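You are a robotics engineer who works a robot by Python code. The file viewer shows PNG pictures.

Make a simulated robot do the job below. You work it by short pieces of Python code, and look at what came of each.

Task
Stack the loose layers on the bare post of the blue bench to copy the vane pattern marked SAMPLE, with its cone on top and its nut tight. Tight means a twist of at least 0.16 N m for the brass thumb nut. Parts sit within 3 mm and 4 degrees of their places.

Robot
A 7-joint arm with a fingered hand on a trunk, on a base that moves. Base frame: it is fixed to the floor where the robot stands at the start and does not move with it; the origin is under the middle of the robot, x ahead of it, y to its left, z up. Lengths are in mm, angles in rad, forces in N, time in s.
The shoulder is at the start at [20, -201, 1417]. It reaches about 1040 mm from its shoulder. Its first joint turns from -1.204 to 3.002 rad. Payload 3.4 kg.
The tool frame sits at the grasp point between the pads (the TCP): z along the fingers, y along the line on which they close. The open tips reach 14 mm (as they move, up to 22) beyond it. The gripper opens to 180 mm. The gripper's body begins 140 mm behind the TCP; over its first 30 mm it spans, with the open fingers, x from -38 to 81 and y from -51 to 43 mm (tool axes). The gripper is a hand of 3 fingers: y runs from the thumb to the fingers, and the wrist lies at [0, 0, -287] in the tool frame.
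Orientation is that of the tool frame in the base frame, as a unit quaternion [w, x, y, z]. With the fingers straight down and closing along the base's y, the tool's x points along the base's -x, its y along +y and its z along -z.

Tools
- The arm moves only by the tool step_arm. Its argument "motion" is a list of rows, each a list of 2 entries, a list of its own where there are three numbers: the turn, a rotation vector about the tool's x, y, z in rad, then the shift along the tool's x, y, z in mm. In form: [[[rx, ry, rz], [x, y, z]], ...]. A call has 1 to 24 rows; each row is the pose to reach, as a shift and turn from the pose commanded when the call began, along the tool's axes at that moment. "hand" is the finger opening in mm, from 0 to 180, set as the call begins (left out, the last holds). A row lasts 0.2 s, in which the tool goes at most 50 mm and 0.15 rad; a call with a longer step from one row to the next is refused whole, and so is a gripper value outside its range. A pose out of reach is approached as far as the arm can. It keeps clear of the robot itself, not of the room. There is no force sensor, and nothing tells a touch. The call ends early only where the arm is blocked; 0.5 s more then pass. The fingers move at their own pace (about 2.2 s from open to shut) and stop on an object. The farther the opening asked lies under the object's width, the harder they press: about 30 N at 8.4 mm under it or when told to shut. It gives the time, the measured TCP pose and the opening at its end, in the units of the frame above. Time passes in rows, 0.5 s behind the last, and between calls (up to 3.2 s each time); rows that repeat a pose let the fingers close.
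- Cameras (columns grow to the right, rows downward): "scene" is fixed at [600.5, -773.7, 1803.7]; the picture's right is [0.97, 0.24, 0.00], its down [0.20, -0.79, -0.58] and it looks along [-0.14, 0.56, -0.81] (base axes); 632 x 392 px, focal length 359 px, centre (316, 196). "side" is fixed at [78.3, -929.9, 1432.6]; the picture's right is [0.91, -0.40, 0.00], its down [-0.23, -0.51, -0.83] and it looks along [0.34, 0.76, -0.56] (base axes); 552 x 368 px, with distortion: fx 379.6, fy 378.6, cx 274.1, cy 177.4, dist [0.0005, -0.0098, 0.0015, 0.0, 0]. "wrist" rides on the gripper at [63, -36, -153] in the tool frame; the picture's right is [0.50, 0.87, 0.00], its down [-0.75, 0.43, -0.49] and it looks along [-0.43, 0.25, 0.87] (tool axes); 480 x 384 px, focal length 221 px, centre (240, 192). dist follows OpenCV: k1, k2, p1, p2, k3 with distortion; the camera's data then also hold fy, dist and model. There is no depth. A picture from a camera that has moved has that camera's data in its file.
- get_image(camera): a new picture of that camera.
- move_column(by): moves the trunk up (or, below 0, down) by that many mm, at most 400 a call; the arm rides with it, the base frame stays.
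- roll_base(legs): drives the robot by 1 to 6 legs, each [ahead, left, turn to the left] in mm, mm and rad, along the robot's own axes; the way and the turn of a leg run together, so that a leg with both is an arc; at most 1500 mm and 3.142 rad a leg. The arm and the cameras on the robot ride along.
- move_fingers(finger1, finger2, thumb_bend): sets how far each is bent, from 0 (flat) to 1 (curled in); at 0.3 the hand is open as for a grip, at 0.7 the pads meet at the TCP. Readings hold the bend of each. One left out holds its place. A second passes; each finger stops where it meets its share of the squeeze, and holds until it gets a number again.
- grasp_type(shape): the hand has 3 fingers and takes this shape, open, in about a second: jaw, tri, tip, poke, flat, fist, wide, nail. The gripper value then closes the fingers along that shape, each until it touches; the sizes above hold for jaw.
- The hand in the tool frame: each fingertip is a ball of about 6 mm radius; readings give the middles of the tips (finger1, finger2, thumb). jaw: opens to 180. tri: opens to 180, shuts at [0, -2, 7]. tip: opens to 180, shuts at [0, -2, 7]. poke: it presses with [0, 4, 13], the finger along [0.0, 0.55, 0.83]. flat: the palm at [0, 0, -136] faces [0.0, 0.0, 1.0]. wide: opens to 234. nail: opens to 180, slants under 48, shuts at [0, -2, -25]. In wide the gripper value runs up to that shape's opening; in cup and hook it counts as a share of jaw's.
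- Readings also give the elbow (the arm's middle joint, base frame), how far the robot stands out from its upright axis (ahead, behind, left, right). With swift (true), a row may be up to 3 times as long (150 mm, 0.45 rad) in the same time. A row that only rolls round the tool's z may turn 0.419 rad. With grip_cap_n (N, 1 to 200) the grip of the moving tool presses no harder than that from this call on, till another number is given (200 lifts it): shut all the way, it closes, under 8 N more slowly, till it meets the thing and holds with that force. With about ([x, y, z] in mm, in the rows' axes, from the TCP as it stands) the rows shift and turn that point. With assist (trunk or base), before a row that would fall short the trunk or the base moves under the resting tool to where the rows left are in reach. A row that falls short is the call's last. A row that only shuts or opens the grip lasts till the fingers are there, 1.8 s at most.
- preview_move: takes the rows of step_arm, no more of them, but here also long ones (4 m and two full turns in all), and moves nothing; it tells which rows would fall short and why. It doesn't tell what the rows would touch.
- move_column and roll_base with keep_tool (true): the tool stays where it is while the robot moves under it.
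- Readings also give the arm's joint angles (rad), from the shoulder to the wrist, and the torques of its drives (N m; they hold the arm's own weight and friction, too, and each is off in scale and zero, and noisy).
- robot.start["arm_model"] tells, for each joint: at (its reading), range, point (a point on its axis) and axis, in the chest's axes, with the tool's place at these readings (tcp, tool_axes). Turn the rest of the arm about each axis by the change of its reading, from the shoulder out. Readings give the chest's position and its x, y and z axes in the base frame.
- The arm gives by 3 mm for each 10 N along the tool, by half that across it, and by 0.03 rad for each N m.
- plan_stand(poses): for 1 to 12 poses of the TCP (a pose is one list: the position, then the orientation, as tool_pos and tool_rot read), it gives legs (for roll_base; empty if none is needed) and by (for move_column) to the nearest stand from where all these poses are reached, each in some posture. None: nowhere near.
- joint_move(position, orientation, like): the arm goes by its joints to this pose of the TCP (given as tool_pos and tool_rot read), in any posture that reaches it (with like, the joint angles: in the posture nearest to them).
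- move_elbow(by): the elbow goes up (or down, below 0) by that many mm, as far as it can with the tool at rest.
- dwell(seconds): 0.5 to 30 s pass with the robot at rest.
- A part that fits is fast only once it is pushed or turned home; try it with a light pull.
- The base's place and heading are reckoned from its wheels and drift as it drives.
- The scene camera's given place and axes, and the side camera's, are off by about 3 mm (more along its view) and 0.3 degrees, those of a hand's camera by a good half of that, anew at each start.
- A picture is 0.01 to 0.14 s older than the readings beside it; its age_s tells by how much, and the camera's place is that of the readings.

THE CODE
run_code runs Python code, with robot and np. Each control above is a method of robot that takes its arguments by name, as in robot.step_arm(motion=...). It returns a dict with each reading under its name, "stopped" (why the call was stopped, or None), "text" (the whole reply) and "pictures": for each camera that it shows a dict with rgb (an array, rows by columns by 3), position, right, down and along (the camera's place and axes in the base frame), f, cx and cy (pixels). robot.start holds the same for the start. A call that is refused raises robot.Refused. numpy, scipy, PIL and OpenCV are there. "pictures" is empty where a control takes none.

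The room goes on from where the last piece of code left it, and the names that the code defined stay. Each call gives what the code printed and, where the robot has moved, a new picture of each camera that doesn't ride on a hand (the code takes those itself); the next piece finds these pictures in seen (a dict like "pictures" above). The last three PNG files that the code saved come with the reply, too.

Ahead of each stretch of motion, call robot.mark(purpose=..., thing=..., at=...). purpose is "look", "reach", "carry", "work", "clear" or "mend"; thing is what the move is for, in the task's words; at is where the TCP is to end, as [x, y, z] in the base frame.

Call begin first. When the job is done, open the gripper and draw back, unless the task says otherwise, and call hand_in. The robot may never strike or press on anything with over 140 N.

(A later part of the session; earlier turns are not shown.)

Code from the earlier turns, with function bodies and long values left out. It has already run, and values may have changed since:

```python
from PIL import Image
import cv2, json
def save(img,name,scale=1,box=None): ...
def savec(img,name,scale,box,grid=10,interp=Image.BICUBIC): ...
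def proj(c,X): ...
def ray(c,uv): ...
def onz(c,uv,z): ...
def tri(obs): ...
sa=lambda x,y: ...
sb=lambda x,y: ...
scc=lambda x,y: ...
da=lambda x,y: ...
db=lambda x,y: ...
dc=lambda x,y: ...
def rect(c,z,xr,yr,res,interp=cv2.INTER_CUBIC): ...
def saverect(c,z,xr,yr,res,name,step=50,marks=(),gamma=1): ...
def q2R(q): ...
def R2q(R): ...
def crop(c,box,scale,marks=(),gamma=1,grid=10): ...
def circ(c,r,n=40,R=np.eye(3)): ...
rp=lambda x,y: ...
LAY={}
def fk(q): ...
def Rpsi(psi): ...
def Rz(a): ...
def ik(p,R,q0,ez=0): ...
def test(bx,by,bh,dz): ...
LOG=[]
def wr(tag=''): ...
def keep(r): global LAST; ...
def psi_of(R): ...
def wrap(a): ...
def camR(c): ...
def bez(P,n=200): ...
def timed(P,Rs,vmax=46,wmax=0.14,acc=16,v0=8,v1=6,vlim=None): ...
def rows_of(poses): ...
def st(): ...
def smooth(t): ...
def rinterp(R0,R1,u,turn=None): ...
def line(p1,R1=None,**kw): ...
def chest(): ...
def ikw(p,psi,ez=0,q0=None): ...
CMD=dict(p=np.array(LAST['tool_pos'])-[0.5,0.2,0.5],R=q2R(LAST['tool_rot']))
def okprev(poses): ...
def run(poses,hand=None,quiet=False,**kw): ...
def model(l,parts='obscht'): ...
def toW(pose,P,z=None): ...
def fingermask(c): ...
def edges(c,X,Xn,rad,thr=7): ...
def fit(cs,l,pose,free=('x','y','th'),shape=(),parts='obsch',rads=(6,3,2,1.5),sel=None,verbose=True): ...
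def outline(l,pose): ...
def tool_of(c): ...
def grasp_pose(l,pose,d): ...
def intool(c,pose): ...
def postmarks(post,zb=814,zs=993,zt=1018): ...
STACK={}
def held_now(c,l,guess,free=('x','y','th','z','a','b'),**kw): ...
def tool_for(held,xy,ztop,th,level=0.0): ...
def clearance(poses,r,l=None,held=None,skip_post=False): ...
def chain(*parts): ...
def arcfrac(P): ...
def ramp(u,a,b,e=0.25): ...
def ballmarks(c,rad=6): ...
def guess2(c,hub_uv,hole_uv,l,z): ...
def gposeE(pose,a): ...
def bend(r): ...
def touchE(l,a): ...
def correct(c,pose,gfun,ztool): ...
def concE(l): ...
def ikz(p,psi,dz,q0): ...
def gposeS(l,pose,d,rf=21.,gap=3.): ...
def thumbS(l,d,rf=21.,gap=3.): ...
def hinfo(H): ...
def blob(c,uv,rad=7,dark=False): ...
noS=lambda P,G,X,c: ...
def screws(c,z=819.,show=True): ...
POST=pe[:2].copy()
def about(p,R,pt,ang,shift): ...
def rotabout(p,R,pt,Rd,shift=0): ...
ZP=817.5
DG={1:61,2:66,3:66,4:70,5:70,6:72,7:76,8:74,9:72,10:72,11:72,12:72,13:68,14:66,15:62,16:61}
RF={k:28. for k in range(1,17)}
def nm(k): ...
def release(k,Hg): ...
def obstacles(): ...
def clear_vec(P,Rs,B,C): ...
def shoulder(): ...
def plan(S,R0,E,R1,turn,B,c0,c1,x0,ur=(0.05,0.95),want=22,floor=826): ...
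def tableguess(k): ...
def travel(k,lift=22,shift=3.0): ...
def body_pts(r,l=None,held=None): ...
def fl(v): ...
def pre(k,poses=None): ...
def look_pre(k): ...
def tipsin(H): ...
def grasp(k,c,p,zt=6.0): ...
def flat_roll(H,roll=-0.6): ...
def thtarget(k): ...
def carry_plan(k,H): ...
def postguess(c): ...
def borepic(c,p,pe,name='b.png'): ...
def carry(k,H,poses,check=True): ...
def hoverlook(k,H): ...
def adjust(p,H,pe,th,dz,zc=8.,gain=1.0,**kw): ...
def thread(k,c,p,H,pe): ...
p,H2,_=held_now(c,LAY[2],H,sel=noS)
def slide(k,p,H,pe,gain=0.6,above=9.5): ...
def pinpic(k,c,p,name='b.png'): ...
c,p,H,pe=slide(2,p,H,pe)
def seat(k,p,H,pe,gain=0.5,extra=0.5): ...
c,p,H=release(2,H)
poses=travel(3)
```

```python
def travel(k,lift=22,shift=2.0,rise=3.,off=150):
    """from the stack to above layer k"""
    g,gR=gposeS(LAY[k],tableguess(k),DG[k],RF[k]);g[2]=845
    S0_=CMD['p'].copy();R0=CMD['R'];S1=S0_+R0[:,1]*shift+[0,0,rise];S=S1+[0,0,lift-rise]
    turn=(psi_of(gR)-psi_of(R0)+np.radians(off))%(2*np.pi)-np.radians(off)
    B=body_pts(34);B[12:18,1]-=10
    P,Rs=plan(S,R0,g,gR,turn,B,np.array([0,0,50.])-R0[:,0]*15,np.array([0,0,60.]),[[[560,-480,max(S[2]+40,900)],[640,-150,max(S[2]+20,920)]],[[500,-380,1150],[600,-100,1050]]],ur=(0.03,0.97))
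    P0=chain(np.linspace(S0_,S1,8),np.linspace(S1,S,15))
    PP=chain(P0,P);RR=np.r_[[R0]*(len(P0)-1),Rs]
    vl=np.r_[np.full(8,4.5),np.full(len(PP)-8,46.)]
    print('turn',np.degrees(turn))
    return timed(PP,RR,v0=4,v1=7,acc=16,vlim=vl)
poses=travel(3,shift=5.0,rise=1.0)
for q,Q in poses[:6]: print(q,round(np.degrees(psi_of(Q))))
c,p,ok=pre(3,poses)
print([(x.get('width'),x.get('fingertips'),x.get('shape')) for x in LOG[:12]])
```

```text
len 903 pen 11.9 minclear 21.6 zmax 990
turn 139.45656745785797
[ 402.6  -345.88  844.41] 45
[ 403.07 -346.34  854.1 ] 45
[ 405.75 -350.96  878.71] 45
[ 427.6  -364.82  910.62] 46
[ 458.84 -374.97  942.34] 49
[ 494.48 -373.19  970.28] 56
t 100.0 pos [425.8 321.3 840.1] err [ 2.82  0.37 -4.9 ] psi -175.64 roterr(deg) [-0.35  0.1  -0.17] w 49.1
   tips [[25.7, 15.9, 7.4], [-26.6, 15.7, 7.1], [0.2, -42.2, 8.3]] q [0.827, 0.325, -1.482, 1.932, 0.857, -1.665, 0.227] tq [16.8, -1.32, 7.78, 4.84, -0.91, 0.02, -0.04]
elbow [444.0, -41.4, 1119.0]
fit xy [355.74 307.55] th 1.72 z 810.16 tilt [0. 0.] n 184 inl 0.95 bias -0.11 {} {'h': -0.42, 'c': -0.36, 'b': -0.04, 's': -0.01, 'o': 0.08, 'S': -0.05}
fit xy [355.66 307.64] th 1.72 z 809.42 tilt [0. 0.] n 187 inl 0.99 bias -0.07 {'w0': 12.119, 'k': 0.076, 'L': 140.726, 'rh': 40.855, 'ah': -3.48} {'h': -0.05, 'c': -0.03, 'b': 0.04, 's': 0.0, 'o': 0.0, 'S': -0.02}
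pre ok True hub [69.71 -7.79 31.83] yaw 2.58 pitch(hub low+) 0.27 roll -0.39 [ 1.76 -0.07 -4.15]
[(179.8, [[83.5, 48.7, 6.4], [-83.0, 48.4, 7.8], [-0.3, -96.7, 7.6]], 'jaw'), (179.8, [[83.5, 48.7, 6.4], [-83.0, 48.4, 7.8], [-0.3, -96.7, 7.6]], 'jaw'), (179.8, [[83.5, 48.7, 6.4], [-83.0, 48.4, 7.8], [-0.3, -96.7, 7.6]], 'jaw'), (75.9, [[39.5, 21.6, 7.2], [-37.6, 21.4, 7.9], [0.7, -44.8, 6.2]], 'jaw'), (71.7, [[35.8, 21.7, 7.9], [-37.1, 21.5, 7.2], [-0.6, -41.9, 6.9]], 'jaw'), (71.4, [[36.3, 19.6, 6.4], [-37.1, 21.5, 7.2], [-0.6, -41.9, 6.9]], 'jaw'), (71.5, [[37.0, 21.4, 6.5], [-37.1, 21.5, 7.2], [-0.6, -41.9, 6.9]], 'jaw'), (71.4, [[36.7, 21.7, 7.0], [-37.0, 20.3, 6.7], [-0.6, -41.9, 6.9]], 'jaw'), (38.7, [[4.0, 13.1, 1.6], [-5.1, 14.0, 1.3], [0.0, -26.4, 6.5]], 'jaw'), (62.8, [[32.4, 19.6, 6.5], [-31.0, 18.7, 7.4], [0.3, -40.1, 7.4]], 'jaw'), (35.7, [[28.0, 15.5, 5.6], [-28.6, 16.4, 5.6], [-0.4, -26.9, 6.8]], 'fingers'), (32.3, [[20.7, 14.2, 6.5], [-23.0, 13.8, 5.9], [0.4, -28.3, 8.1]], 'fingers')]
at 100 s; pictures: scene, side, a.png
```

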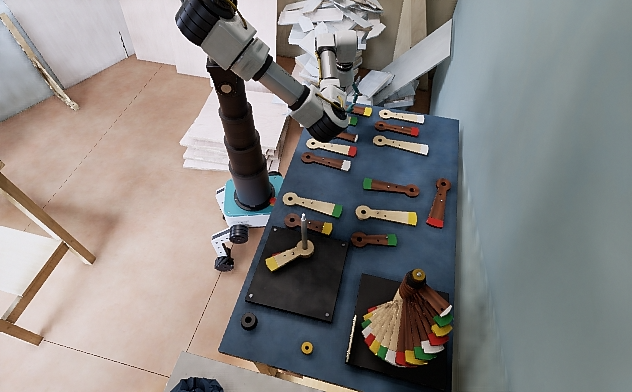

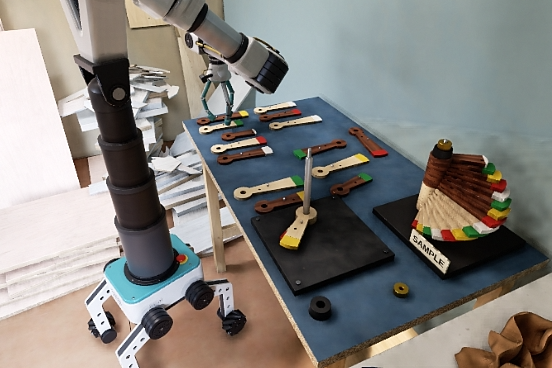

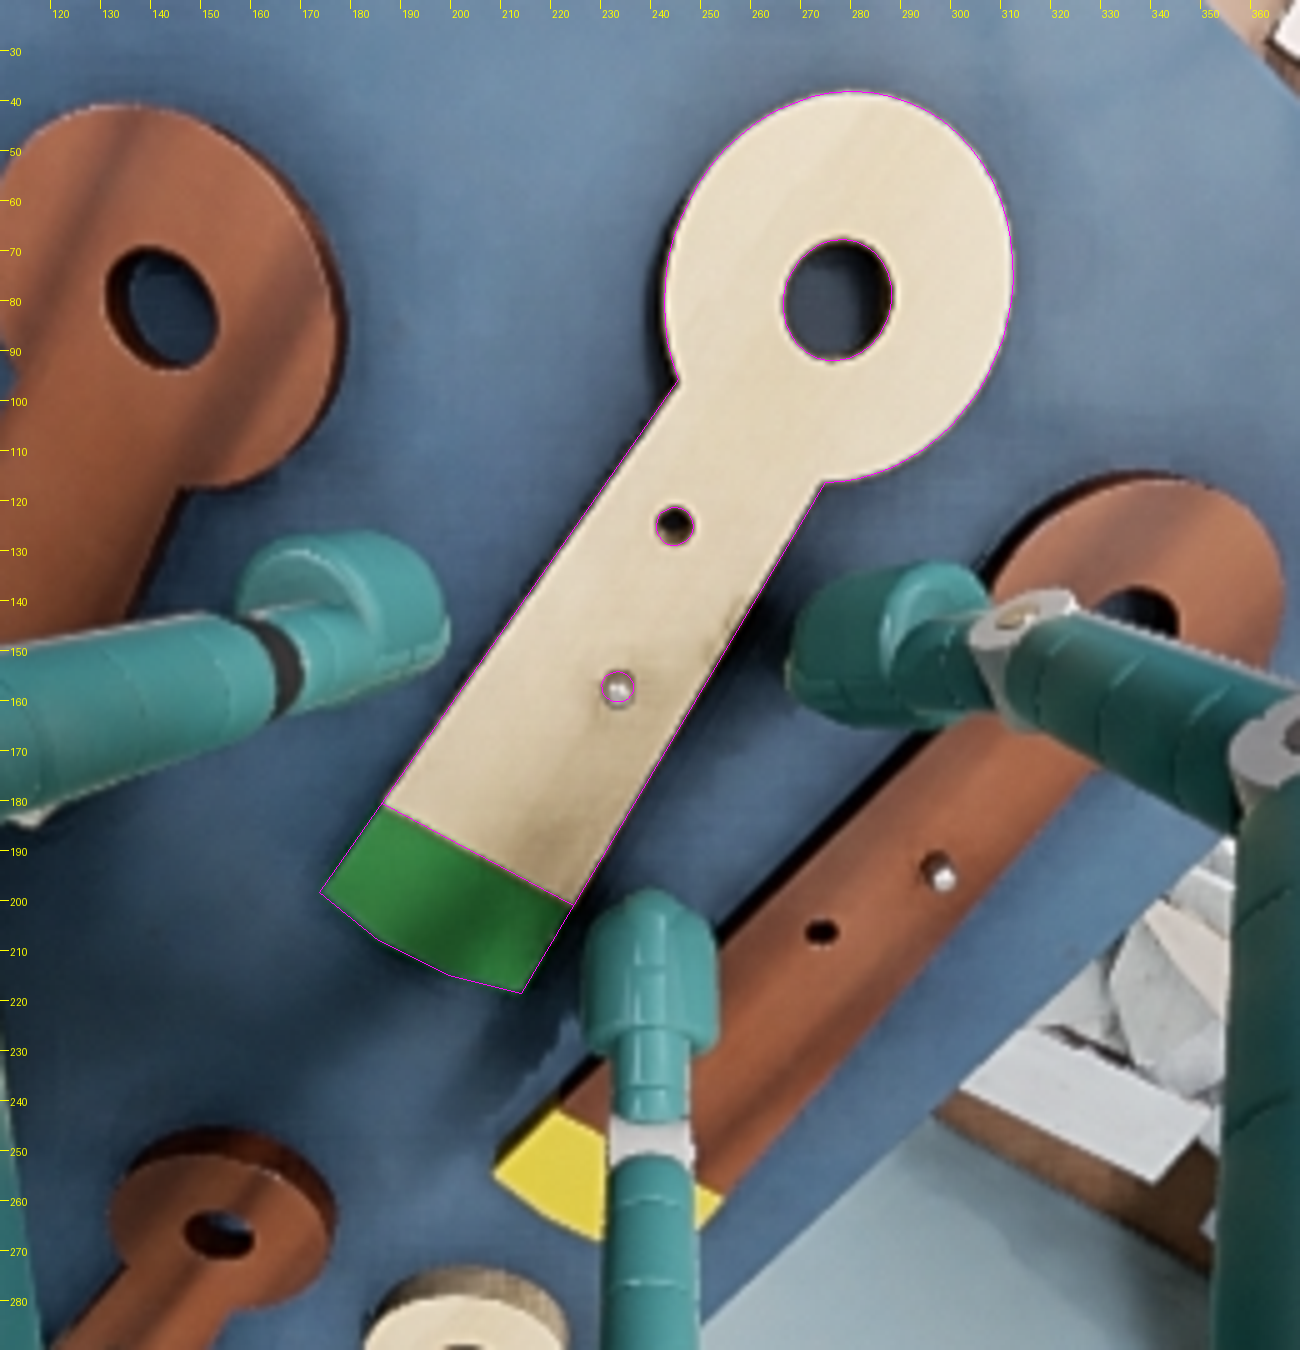

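```python
c,p,ok=look_pre(3)
r=robot.get_image(camera='wrist');print(r['text'][:900])
```

```text
fit xy [355.66 307.64] th 1.72 z 809.42 tilt [0. 0.] n 187 inl 0.99 bias -0.07 {} {'h': -0.04, 'c': -0.03, 'b': 0.04, 's': 0.0, 'o': 0.01, 'S': -0.02}
fit xy [355.66 307.64] th 1.72 z 809.43 tilt [0. 0.] n 187 inl 0.99 bias -0.07 {'w0': 12.119, 'k': 0.076, 'L': 140.716, 'rh': 40.856, 'ah': -3.486} {'h': -0.04, 'c': -0.03, 'b': 0.04, 's': 0.0, 'o': 0.01, 'S': -0.02}
pre ok True hub [69.71 -7.79 31.82] yaw 2.58 pitch(hub low+) 0.27 roll -0.39 [ 1.76 -0.07 -4.15]
taken
at 100 s; pictures: a.png
```

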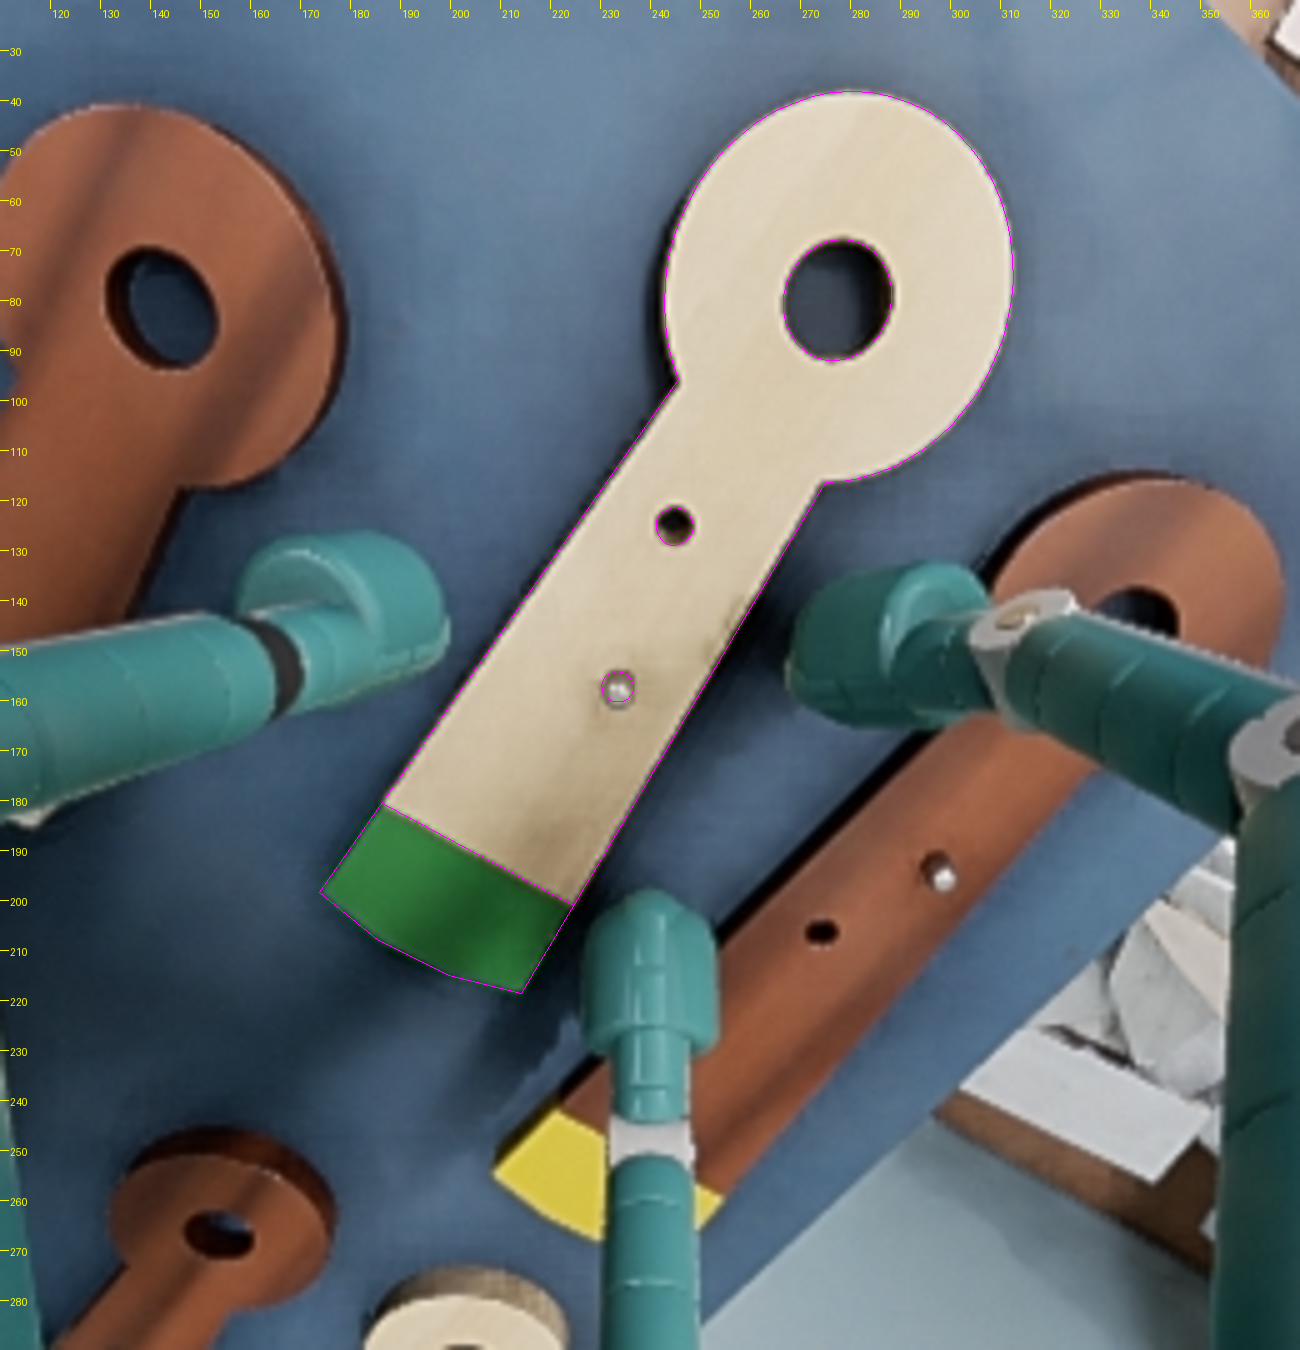

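```python
def down(k,c,p,zt=6.0,keepz=0.7):
    l=LAY[k];f=np.array(LAST['fingertips']);yf=f[:2,1].mean();w=2*(l['w0']+l['k']*DG[k]);free=yf-f[2,1]-12-w
    gap=min(3.3,free/2);print('free',free);assert free>5
    q,Q=correct(c,p,lambda p:gposeS(l,p,DG[k],2*yf,gap),zt)
    e=tool_of(c)[0]-CMD['p'];q=q+(1-keepz)*e
    S=CMD['p'];P=bez([S,[q[0],q[1],S[2]-8],[q[0],q[1],q[2]+8],q],60)
    run(timed(P,rinterp(CMD['R'],Q,smooth(np.linspace(0,1.8,60))),vmax=12,acc=5,v0=7,v1=2.5),quiet=True)
    c=wr('low%d'%k);p,_=fit(c,l,p,('x','y','th','z'));H=intool(c,p);print('low',hinfo(H),tipsin(H),'err',e,'->',tool_of(c)[0]-CMD['p'])
    want=np.array([DG[k],yf-6-gap-l['w0'],6.5])
    ok=np.linalg.norm((H[0]-want)*[0.6,1,1])<3.2 and H[0][2]<7.9
    if not ok: crop(c,(110,20,370,290),5,outline(l,p)).save('a.png');print('NOT where wanted',want)
    return c,p,H,(yf,w,gap),ok
def close(k,H,geo):
    l=LAY[k];yf,w,gap=geo
    keep(robot.move_fingers(thumb_bend=bend(w+7.6-(yf+0.8)-7)));st()
    c=wr('grip%d'%k);p,H,_=held_now(c,l,([H[0][0],yf-3.5-l['w0'],H[0][2]],H[1]),rads=(7,4,3,2,1.5));print('grip',hinfo(H),tipsin(H))
    crop(c,(110,20,370,290),4,outline(l,p)).save('a.png')
    return H
c,p,H,geo,ok=down(3,c,p)
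if ok: HELD=close(3,H,geo)
```

```text
free 11.682246299797953
fit xy [356.62 309.11] th 1.68 z 809.60 tilt [0. 0.] n 175 inl 1.00 bias -0.13 {} {'h': -0.01, 'c': 0.02, 'b': 0.1, 's': -0.06, 'o': 0.02, 'S': -0.03}
low hub [65.15 -5.05  5.72] yaw 4.59 pitch(hub low+) -0.01 roll -0.15 [[37.6, 24.0, -1.7], [89.8, 28.0, -1.5], [67.7, -31.8, -2.5]] err [ 1.76 -0.07 -4.15] -> [ 1.36  0.98 -3.04]
t 102.6 pos [419.6 321.9 815.2] err [ 0.14  1.62 -3.14] psi -173.69 roterr(deg) [-0.12  0.11 -0.01] w 34.2
   tips [[27.8, 16.7, 7.8], [-26.7, 17.5, 7.7], [-0.9, -25.0, 9.1]] q [0.803, 0.323, -1.517, 1.897, 0.815, -1.614, 0.187] tq [16.26, -1.38, 7.07, 4.76, -0.84, -0.03, 0.04]
fit xy [355.16 315.71] th 2.41 z 810.66 tilt [ 0.41 -0.08] n 156 inl 1.00 bias -0.16 {} {'h': -0.06, 'c': 0.03, 'b': 0.04, 's': -0.01, 'o': 0.02, 'S': 0.0}
grip hub [65.29  0.69  6.54] yaw 3.87 pitch(hub low+) 0.03 roll -0.57 [[36.3, 18.5, -1.5], [90.6, 23.0, -1.4], [67.8, -21.2, -2.4]]
at 103 s; pictures: scene, side, a.png
```

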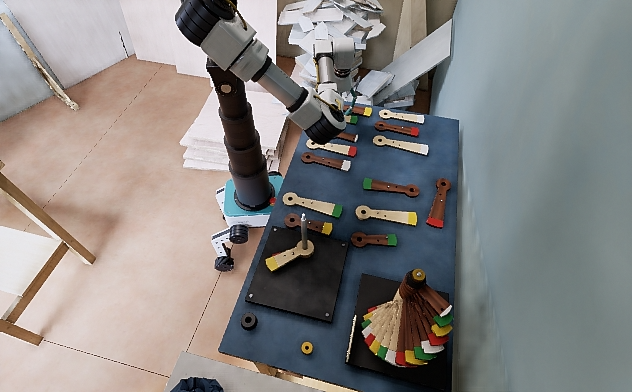

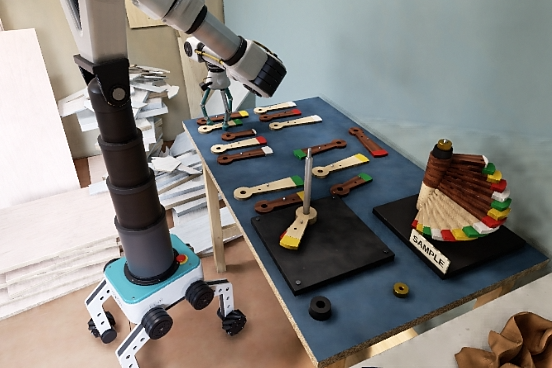

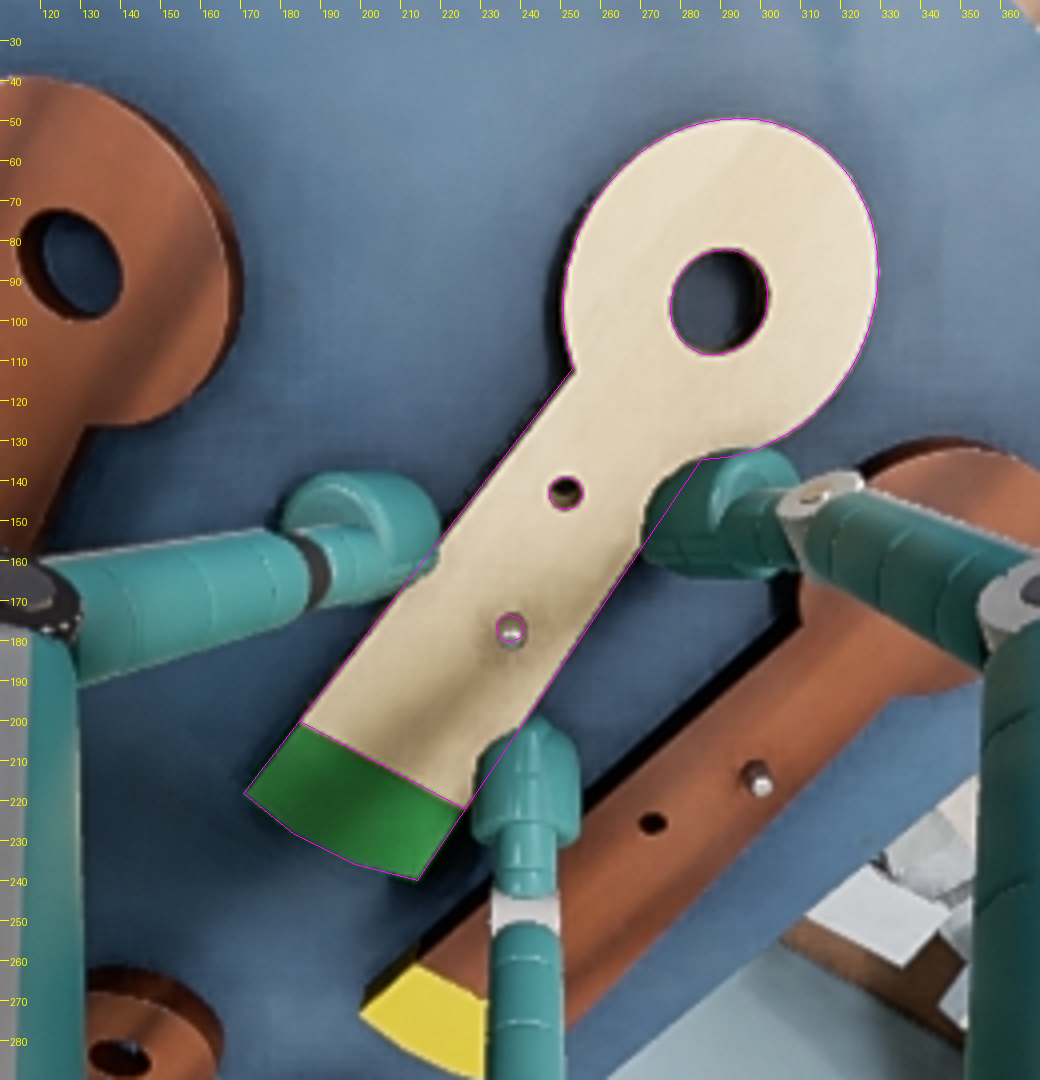

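```python
def run(poses,hand=None,quiet=False,**kw):
    if not okprev(poses): raise RuntimeError('preview')
    n=int(np.ceil(len(poses)/24));m=int(np.ceil(len(poses)/n))
    for i in range(0,len(poses),m):
        ch=poses[i:i+m];a=dict(kw)
        if hand is not None and i==0: a['hand']=float(hand)
        r=keep(robot.step_arm(motion=rows_of(ch),**a))
        CMD['p'],CMD['R']=ch[-1][0].copy(),ch[-1][1].copy()
        if n>1: print('  elbow',r['elbow'],'tcp',r['tool_pos'])
        if r['stopped'] or 'out of reach' in r['text']:
            print('STOPPED',r['text']);raise RuntimeError('stopped')
    if not quiet: st()
    return r
poses=carry_plan(3,HELD);print(len(poses))
for q,Q in poses[::2]: print(q,round(np.degrees(psi_of(Q))))
if okprev(poses): c,p,H,pe=carry(3,HELD,poses,check=True)
```

```text
len 782 pen 0.1 minclear 19.8 zmax 1064
24
[419.46 320.28 827.81] -174
[431.79 294.91 868.48] -174
[463.84 225.57 906.89] 176
[489.04 164.05 934.05] 161
[510.46 100.85 959.76] 145
[526.34  35.75 984.69] 130
[ 534.48  -31.14 1008.53] 114
[ 532.4   -99.18 1030.23] 99
[ 518.14 -166.84 1048.08] 83
[ 491.32 -231.93 1060.03] 68
[ 446.84 -301.08 1063.43] 55
[ 410.61 -342.6  1053.45] 54
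fit xy [358.35 312.82] th 1.48 z 838.55 tilt [0.03 0.37] n 156 inl 0.97 bias -0.17 {} {'h': -0.13, 'c': 0.01, 'b': 0.05, 's': 0.06, 'o': -0.02, 'S': 0.02}
lift hub [64.69  1.89  5.42] yaw 4.78 pitch(hub low+) -0.49 roll -0.06
t 109.3 pos [ 404.8 -346.1 1043.4] err [-0.5   1.71 -2.14] psi 54.0 roterr(deg) [-0.46 -0.11  0.24] w 34.5
   tips [[27.2, 16.7, 6.9], [-27.8, 17.3, 8.6], [-0.6, -24.3, 8.2]] q [0.78, 2.293, -1.333, 2.416, 1.614, -0.946, 1.133] tq [-3.15, 12.99, 7.43, -1.22, -0.65, -0.12, 0.01]
elbow [102.9, -385.8, 1541.2]
fit xy [ 443.87 -295.89] th -130.65 z 1039.34 tilt [1.86 0.29] n 115 inl 0.90 bias -0.24 {} {'h': 0.0, 'c': -0.01, 'b': 0.04, 'o': 0.01, 's': -0.02}
hover hub [64.52  1.64  5.59] yaw 4.63 pitch(hub low+) -0.64 roll -1.49 [-0.7   0.74 -0.2 ]
screws {'s1': array([ 333.97, -250.73]), 's2': array([ 554.79, -251.59])}
post by screws [array([ 444.47, -295.53]), array([ 444.79, -295.39])]
hub->post [0.76 0.43]
at 109 s; pictures: scene, side, b.png, a.png
```

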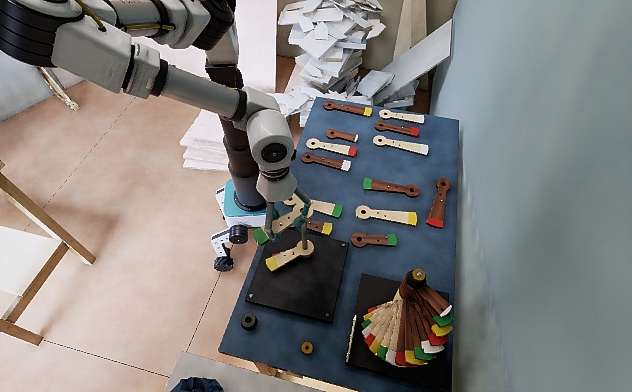

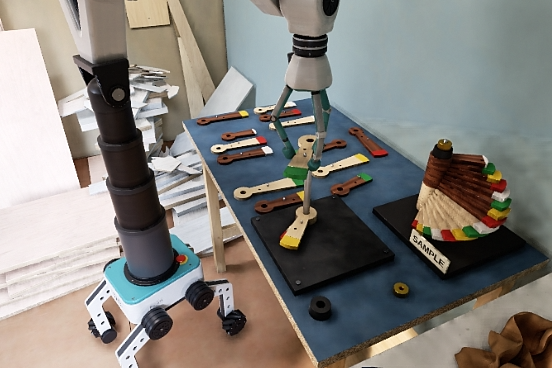

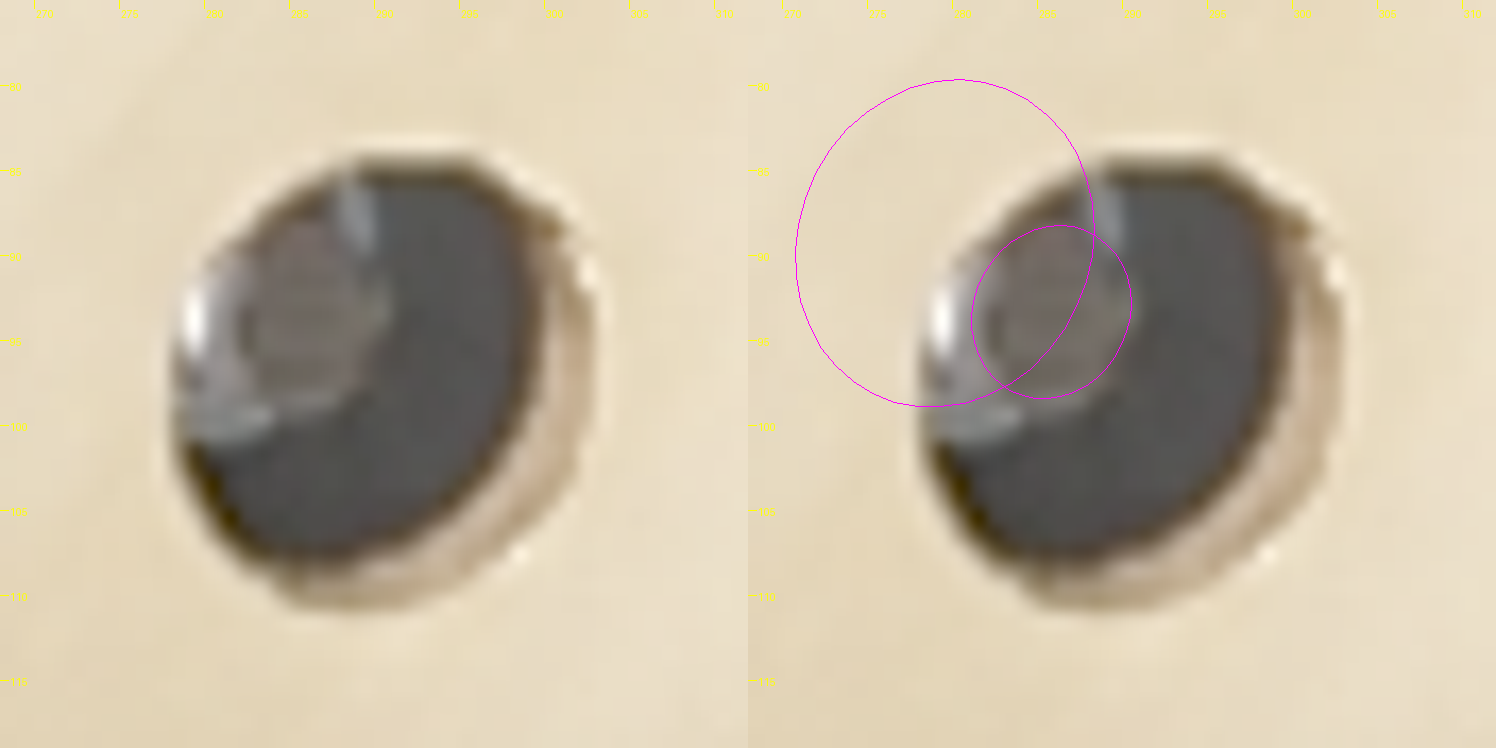

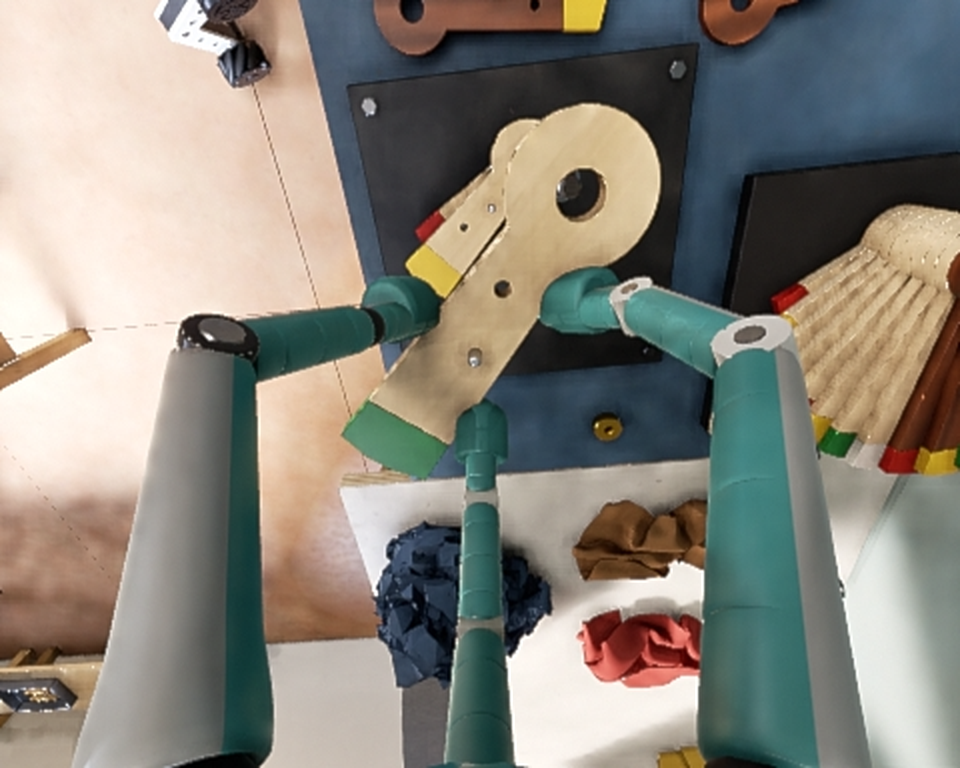

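```python
def prevfit(k,c,p,pe,verbose=True):
    """heading of layer k-1 as seen past the held layer k"""
    o=proj(c,outline(LAY[k],p)[0]).astype(np.float32)
    tips=[proj(c,tool_of(c)[0]+tool_of(c)[1]@np.array(f)) for f in c['st']['fingertips']]
    def sel(P,G,X,c):
        U=proj(c,X);m=np.array([cv2.pointPolygonTest(o,(float(a),float(b)),True)<-4 for a,b in U])
        m&=(P[:,0]>28)&(np.linalg.norm(U-tips[2]-[-8,0],axis=1)>24)&~((U[:,0]<tips[2][0])&(U[:,1]>tips[2][1]-6+0.2*(tips[2][0]-U[:,0])-6)&(U[:,1]<tips[2][1]+22+0.25*(tips[2][0]-U[:,0])))
        return m
    q=STACK[k-1].copy();q[:2]=pe;q[3]=ZP+10*(k-1)
    q,_=fit(c,LAY[k-1],q,('th',),sel=sel,rads=(2.5,2,1.5),verbose=verbose)
    return q
import cv2
q=prevfit(3,c,p,pe)
crop(c,(180,40,340,200),7,outline(LAY[2],q)).save('c.png')
EEXP=np.array([0.2,0.0])
def thread(k,c,p,H,pe,blend=0.65):
    e=(tool_of(c)[0]-CMD['p'])[:2]+POST-pe
    aim=pe+blend*(e-EEXP);print('e',e)
    run(adjust(p,H,aim,thtarget(k),1009-p[3],zc=7),quiet=True)
    c=wr('flush%d'%k);p,H2,_=held_now(c,LAY[k],H,sel=noS);pe=postguess(c)
    print('flush',hinfo(H2),'e',(tool_of(c)[0]-CMD['p'])[:2]+POST-pe,'hub->post',pe-p[:2]);borepic(c,p,pe)
    return c,p,H2,pe
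def same(H,H2,tol=2.5,ang=2.0):
    return np.linalg.norm(H[0]-H2[0])<tol and abs(np.degrees(H[1][2,0]-H2[1][2,0]))<ang
def onpost(k,c,p,H,pe):
    run(adjust(p,H,pe,thtarget(k),982-p[3],zc=2.5,gain=0.8,vmax=7,acc=2.5,v0=3,v1=4),quiet=True)
    c=wr('on%d'%k);p,H2,_=held_now(c,LAY[k],H,sel=noS);pe=postguess(c)
    print('on',hinfo(H2),'e',(tool_of(c)[0]-CMD['p'])[:2]+POST-pe,'hub->post',pe-p[:2]);borepic(c,p,pe)
    return c,p,H2,pe
c,p,H2,pe=thread(3,c,p,H,pe)
assert same(H,H2) and np.linalg.norm(pe-p[:2])<3.5
c,p,H3,pe=onpost(3,c,p,H2,pe)
assert same(H2,H3)
c,p,H,pe=slide(3,p,H3,pe)
crop(c,(110,20,370,290),4,outline(LAY[3],p)+outline(LAY[2],STACK[2])[:1]).save('a.png')
```

```text
fit xy [ 444.63 -295.46] th -137.18 z 837.50 tilt [0. 0.] n 60 inl 0.67 bias -0.09 {} {'h': -0.35, 'c': -0.53, 'S': 0.07}
e [-0.88  0.64]
adjust [0.06 0.85] 0.55 -30.3
fit xy [ 444.39 -294.43] th -130.15 z 1008.82 tilt [1.63 0.47] n 113 inl 0.88 bias -0.26 {} {'h': -0.05, 'c': -0.03, 'b': 0.04, 'o': -0.01, 's': -0.03}
screws {'s1': array([ 333.62, -250.45]), 's2': array([ 554.43, -251.29])}
post by screws [array([ 444.12, -295.25]), array([ 444.43, -295.09])]
flush hub [64.48  1.6   5.44] yaw 4.59 pitch(hub low+) -0.77 roll -1.36 e [-0.08  1.02] hub->post [-0.11 -0.74]
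adjust [-0.09 -0.59] 0.05 -26.8
fit xy [ 443.47 -296.56] th -129.44 z 982.18 tilt [2.47 1.11] n 108 inl 0.81 bias -0.44 {} {'h': -0.22, 'c': 0.02, 'b': 0.14, 'o': 0.03, 's': 0.01}
screws {'s1': array([ 333.52, -251.37]), 's2': array([ 553.64, -252.38])}
post by screws [array([ 444.02, -296.17]), array([ 443.64, -296.18])]
on hub [64.48  0.83  4.92] yaw 3.97 pitch(hub low+) -1.26 roll -2.30 e [ 0.2  -0.01] hub->post [0.36 0.39]
adjust [0.22 0.23] -0.66 -125.2
t 114.3 pos [ 406.9 -347.2  862.6] err [ 1.48  0.07 -0.61] psi 53.75 roterr(deg) [-0.21  0.15  0.06] w 34.3
   tips [[27.2, 15.3, 6.4], [-27.8, 17.3, 8.6], [-0.7, -25.1, 8.2]] q [0.707, 1.932, -1.733, 2.208, 1.093, -0.632, 1.461] tq [0.48, 15.48, 5.68, 0.23, -0.73, 0.35, 0.07]
fit xy [ 444.29 -295.  ] th -129.72 z 858.28 tilt [1.24 1.58] n 82 inl 0.88 bias -0.26 {} {'h': -0.14, 'c': -0.03, 'b': 0.2, 'o': 0.02, 's': 0.01}
above hub [64.34 -0.12  4.41] yaw 3.49 pitch(hub low+) -1.77 roll -1.24 [ 0.97  0.3  -0.31]
screws {'s1': array([ 333.83, -249.54])}
post by screws [array([ 444.33, -294.34])]
hub->post [0.04 0.66] dth -0.39
at 114 s; pictures: scene, side, c.png, b.png, a.png
```

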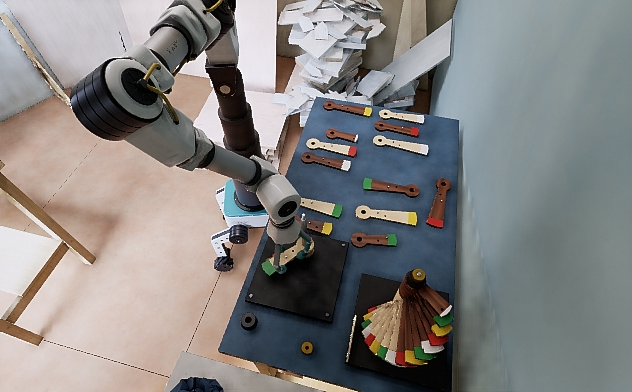

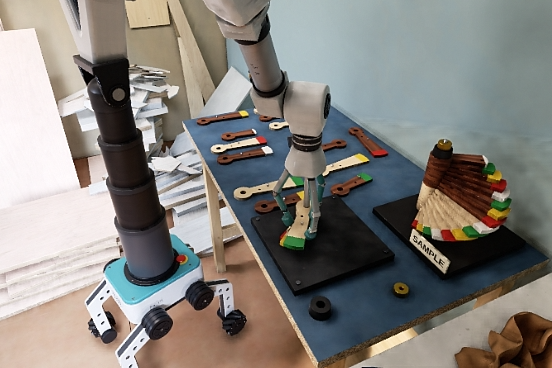

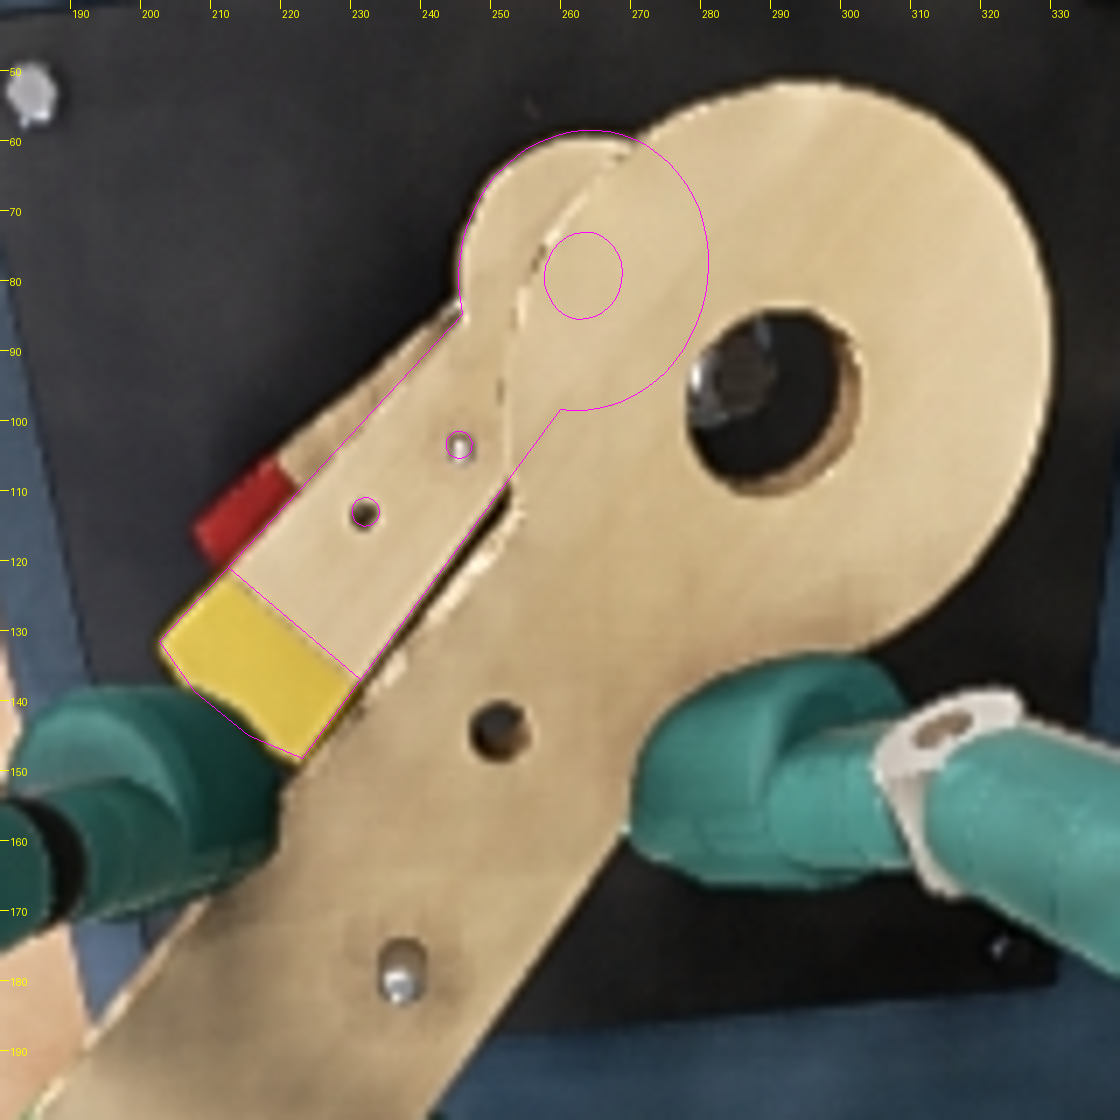

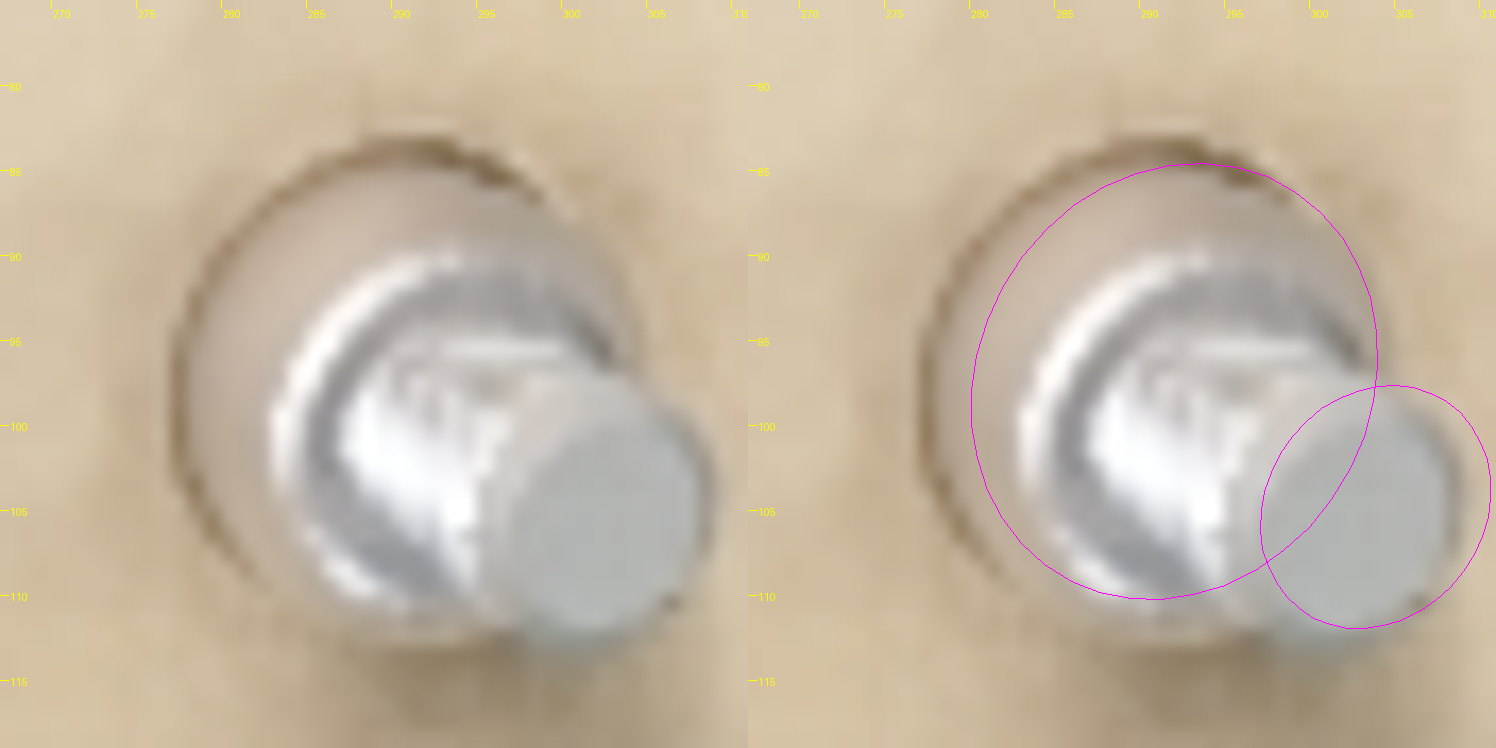

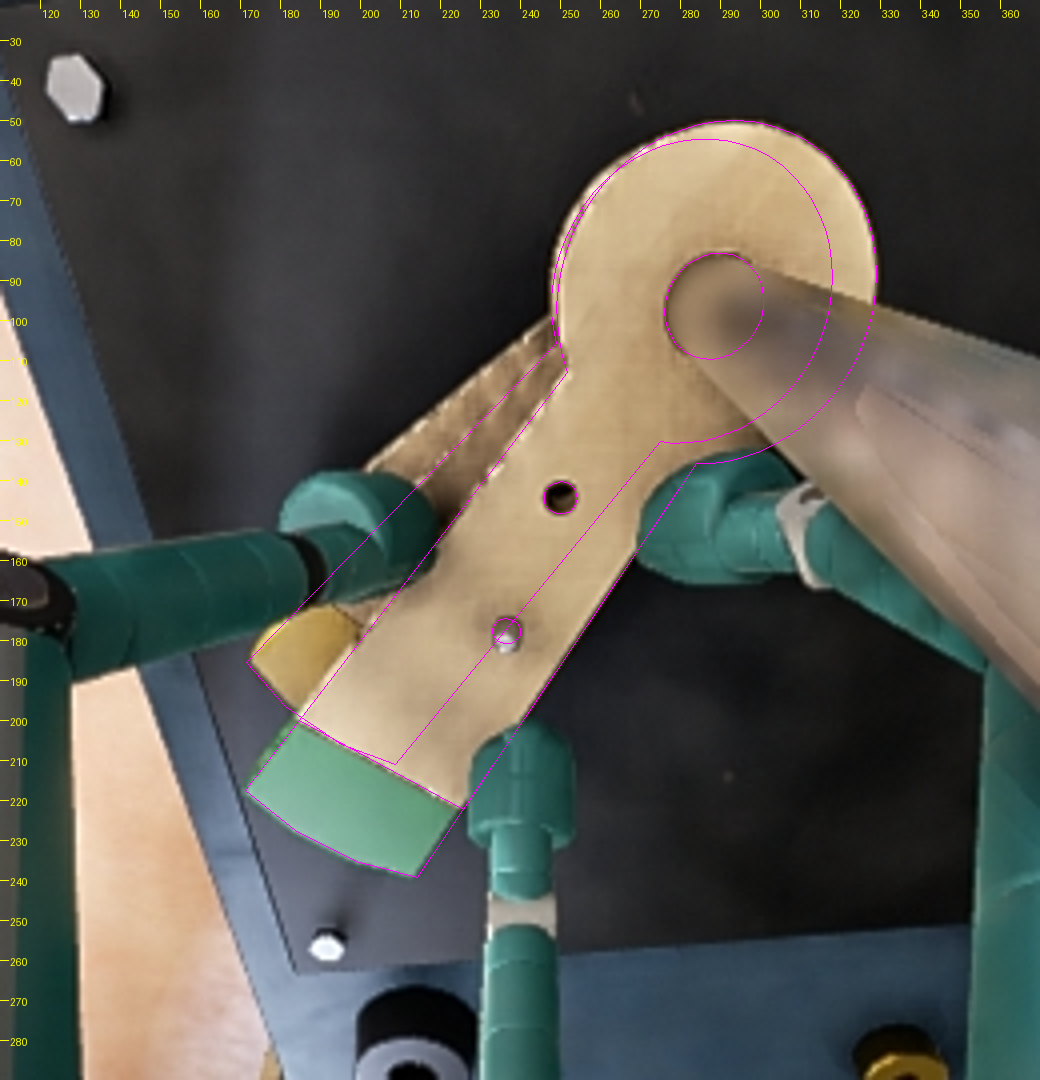

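```python
NOM=lambda k:np.radians(-143+7*(k-1))
def seat(k,p,H,pe,gain=0.5,extra=0.3,back=0.008):
    th1=thtarget(k);th2=th1+np.clip(NOM(k)-th1,-back,back)
    zmid=p[3]+np.sin(np.arcsin(H[1][2,0]))*0   # hub top
    ztop=p[3]-abs(H[1][2,0])*35 if H[1][2,0]>0 else p[3]
    dz=ztop-(ZP+10*k-extra)
    hubC=CMD['p']+CMD['R']@H[0];z=np.linspace(0,dz,50);P=[];Rs=[]
    for x in z:
        u=min(1,x/2.5);v=np.clip((x-(dz-4))/4,0,1)
        q,Q=about(CMD['p'],CMD['R'],hubC,u*wrap(th1-p[2])+v*(th2-th1),np.r_[u*gain*(pe-p[:2]),-x]);P.append(q);Rs.append(Q)
    print('seat dz %.1f th %.2f -> %.2f -> %.2f'%(dz,*np.degrees([p[2],th1,th2])))
    run(timed(P,Rs,vmax=3.5,wmax=0.04,acc=2,v0=2.5,v1=2))
    c=wr('seat%d'%k);p,H2,_=held_now(c,LAY[k],H,sel=noS);print('seat',hinfo(H2),tool_of(c)[0]-CMD['p'],'z-want %.2f'%(p[3]-ZP-10*k),'nom-th %.2f'%np.degrees(wrap(NOM(k)-p[2])))
    return c,p,H2
def pinpic(k,c,p,name='b.png'):
    l=LAY[k];hp=toW(p,np.array([l['rh']*np.array([np.cos(l['ah']),np.sin(l['ah'])])]))[0]
    u=proj(c,hp).astype(int);box=(u[0]-12,u[1]-12,u[0]+12,u[1]+12)
    crop(c,box,14,[],gamma=0.55,grid=5).save(name)
c,p,H=seat(3,p,H,pe)
pinpic(3,c,p);crop(c,(110,20,370,290),3.5,outline(LAY[3],p)+outline(LAY[2],STACK[2])[:1]).save('a.png')
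```

```text
seat dz 10.0 th -129.72 -> -130.10 -> -129.65
t 115.7 pos [ 406.  -346.4  854. ] err [0.5  0.59 0.78] psi 53.75 roterr(deg) [-0.21  0.15 -0.02] w 35.1
   tips [[26.7, 18.0, 7.5], [-26.8, 18.8, 6.9], [0.1, -24.4, 7.9]] q [0.703, 1.909, -1.754, 2.192, 1.061, -0.618, 1.489] tq [-0.06, 15.98, 5.33, -0.28, -0.61, 0.18, -0.07]
fit xy [ 444.77 -295.03] th -130.09 z 847.04 tilt [ 2.86 -0.12] n 85 inl 0.80 bias -0.22 {} {'h': -0.01, 'c': -0.01, 'b': 0.23, 'o': -0.0, 's': -0.03}
seat hub [64.55  1.34  5.73] yaw 3.85 pitch(hub low+) -0.12 roll -2.73 [ 0.03  0.72 -0.18] z-want -0.46 nom-th 1.09
at 116 s; pictures: scene, side, b.png, a.png
```

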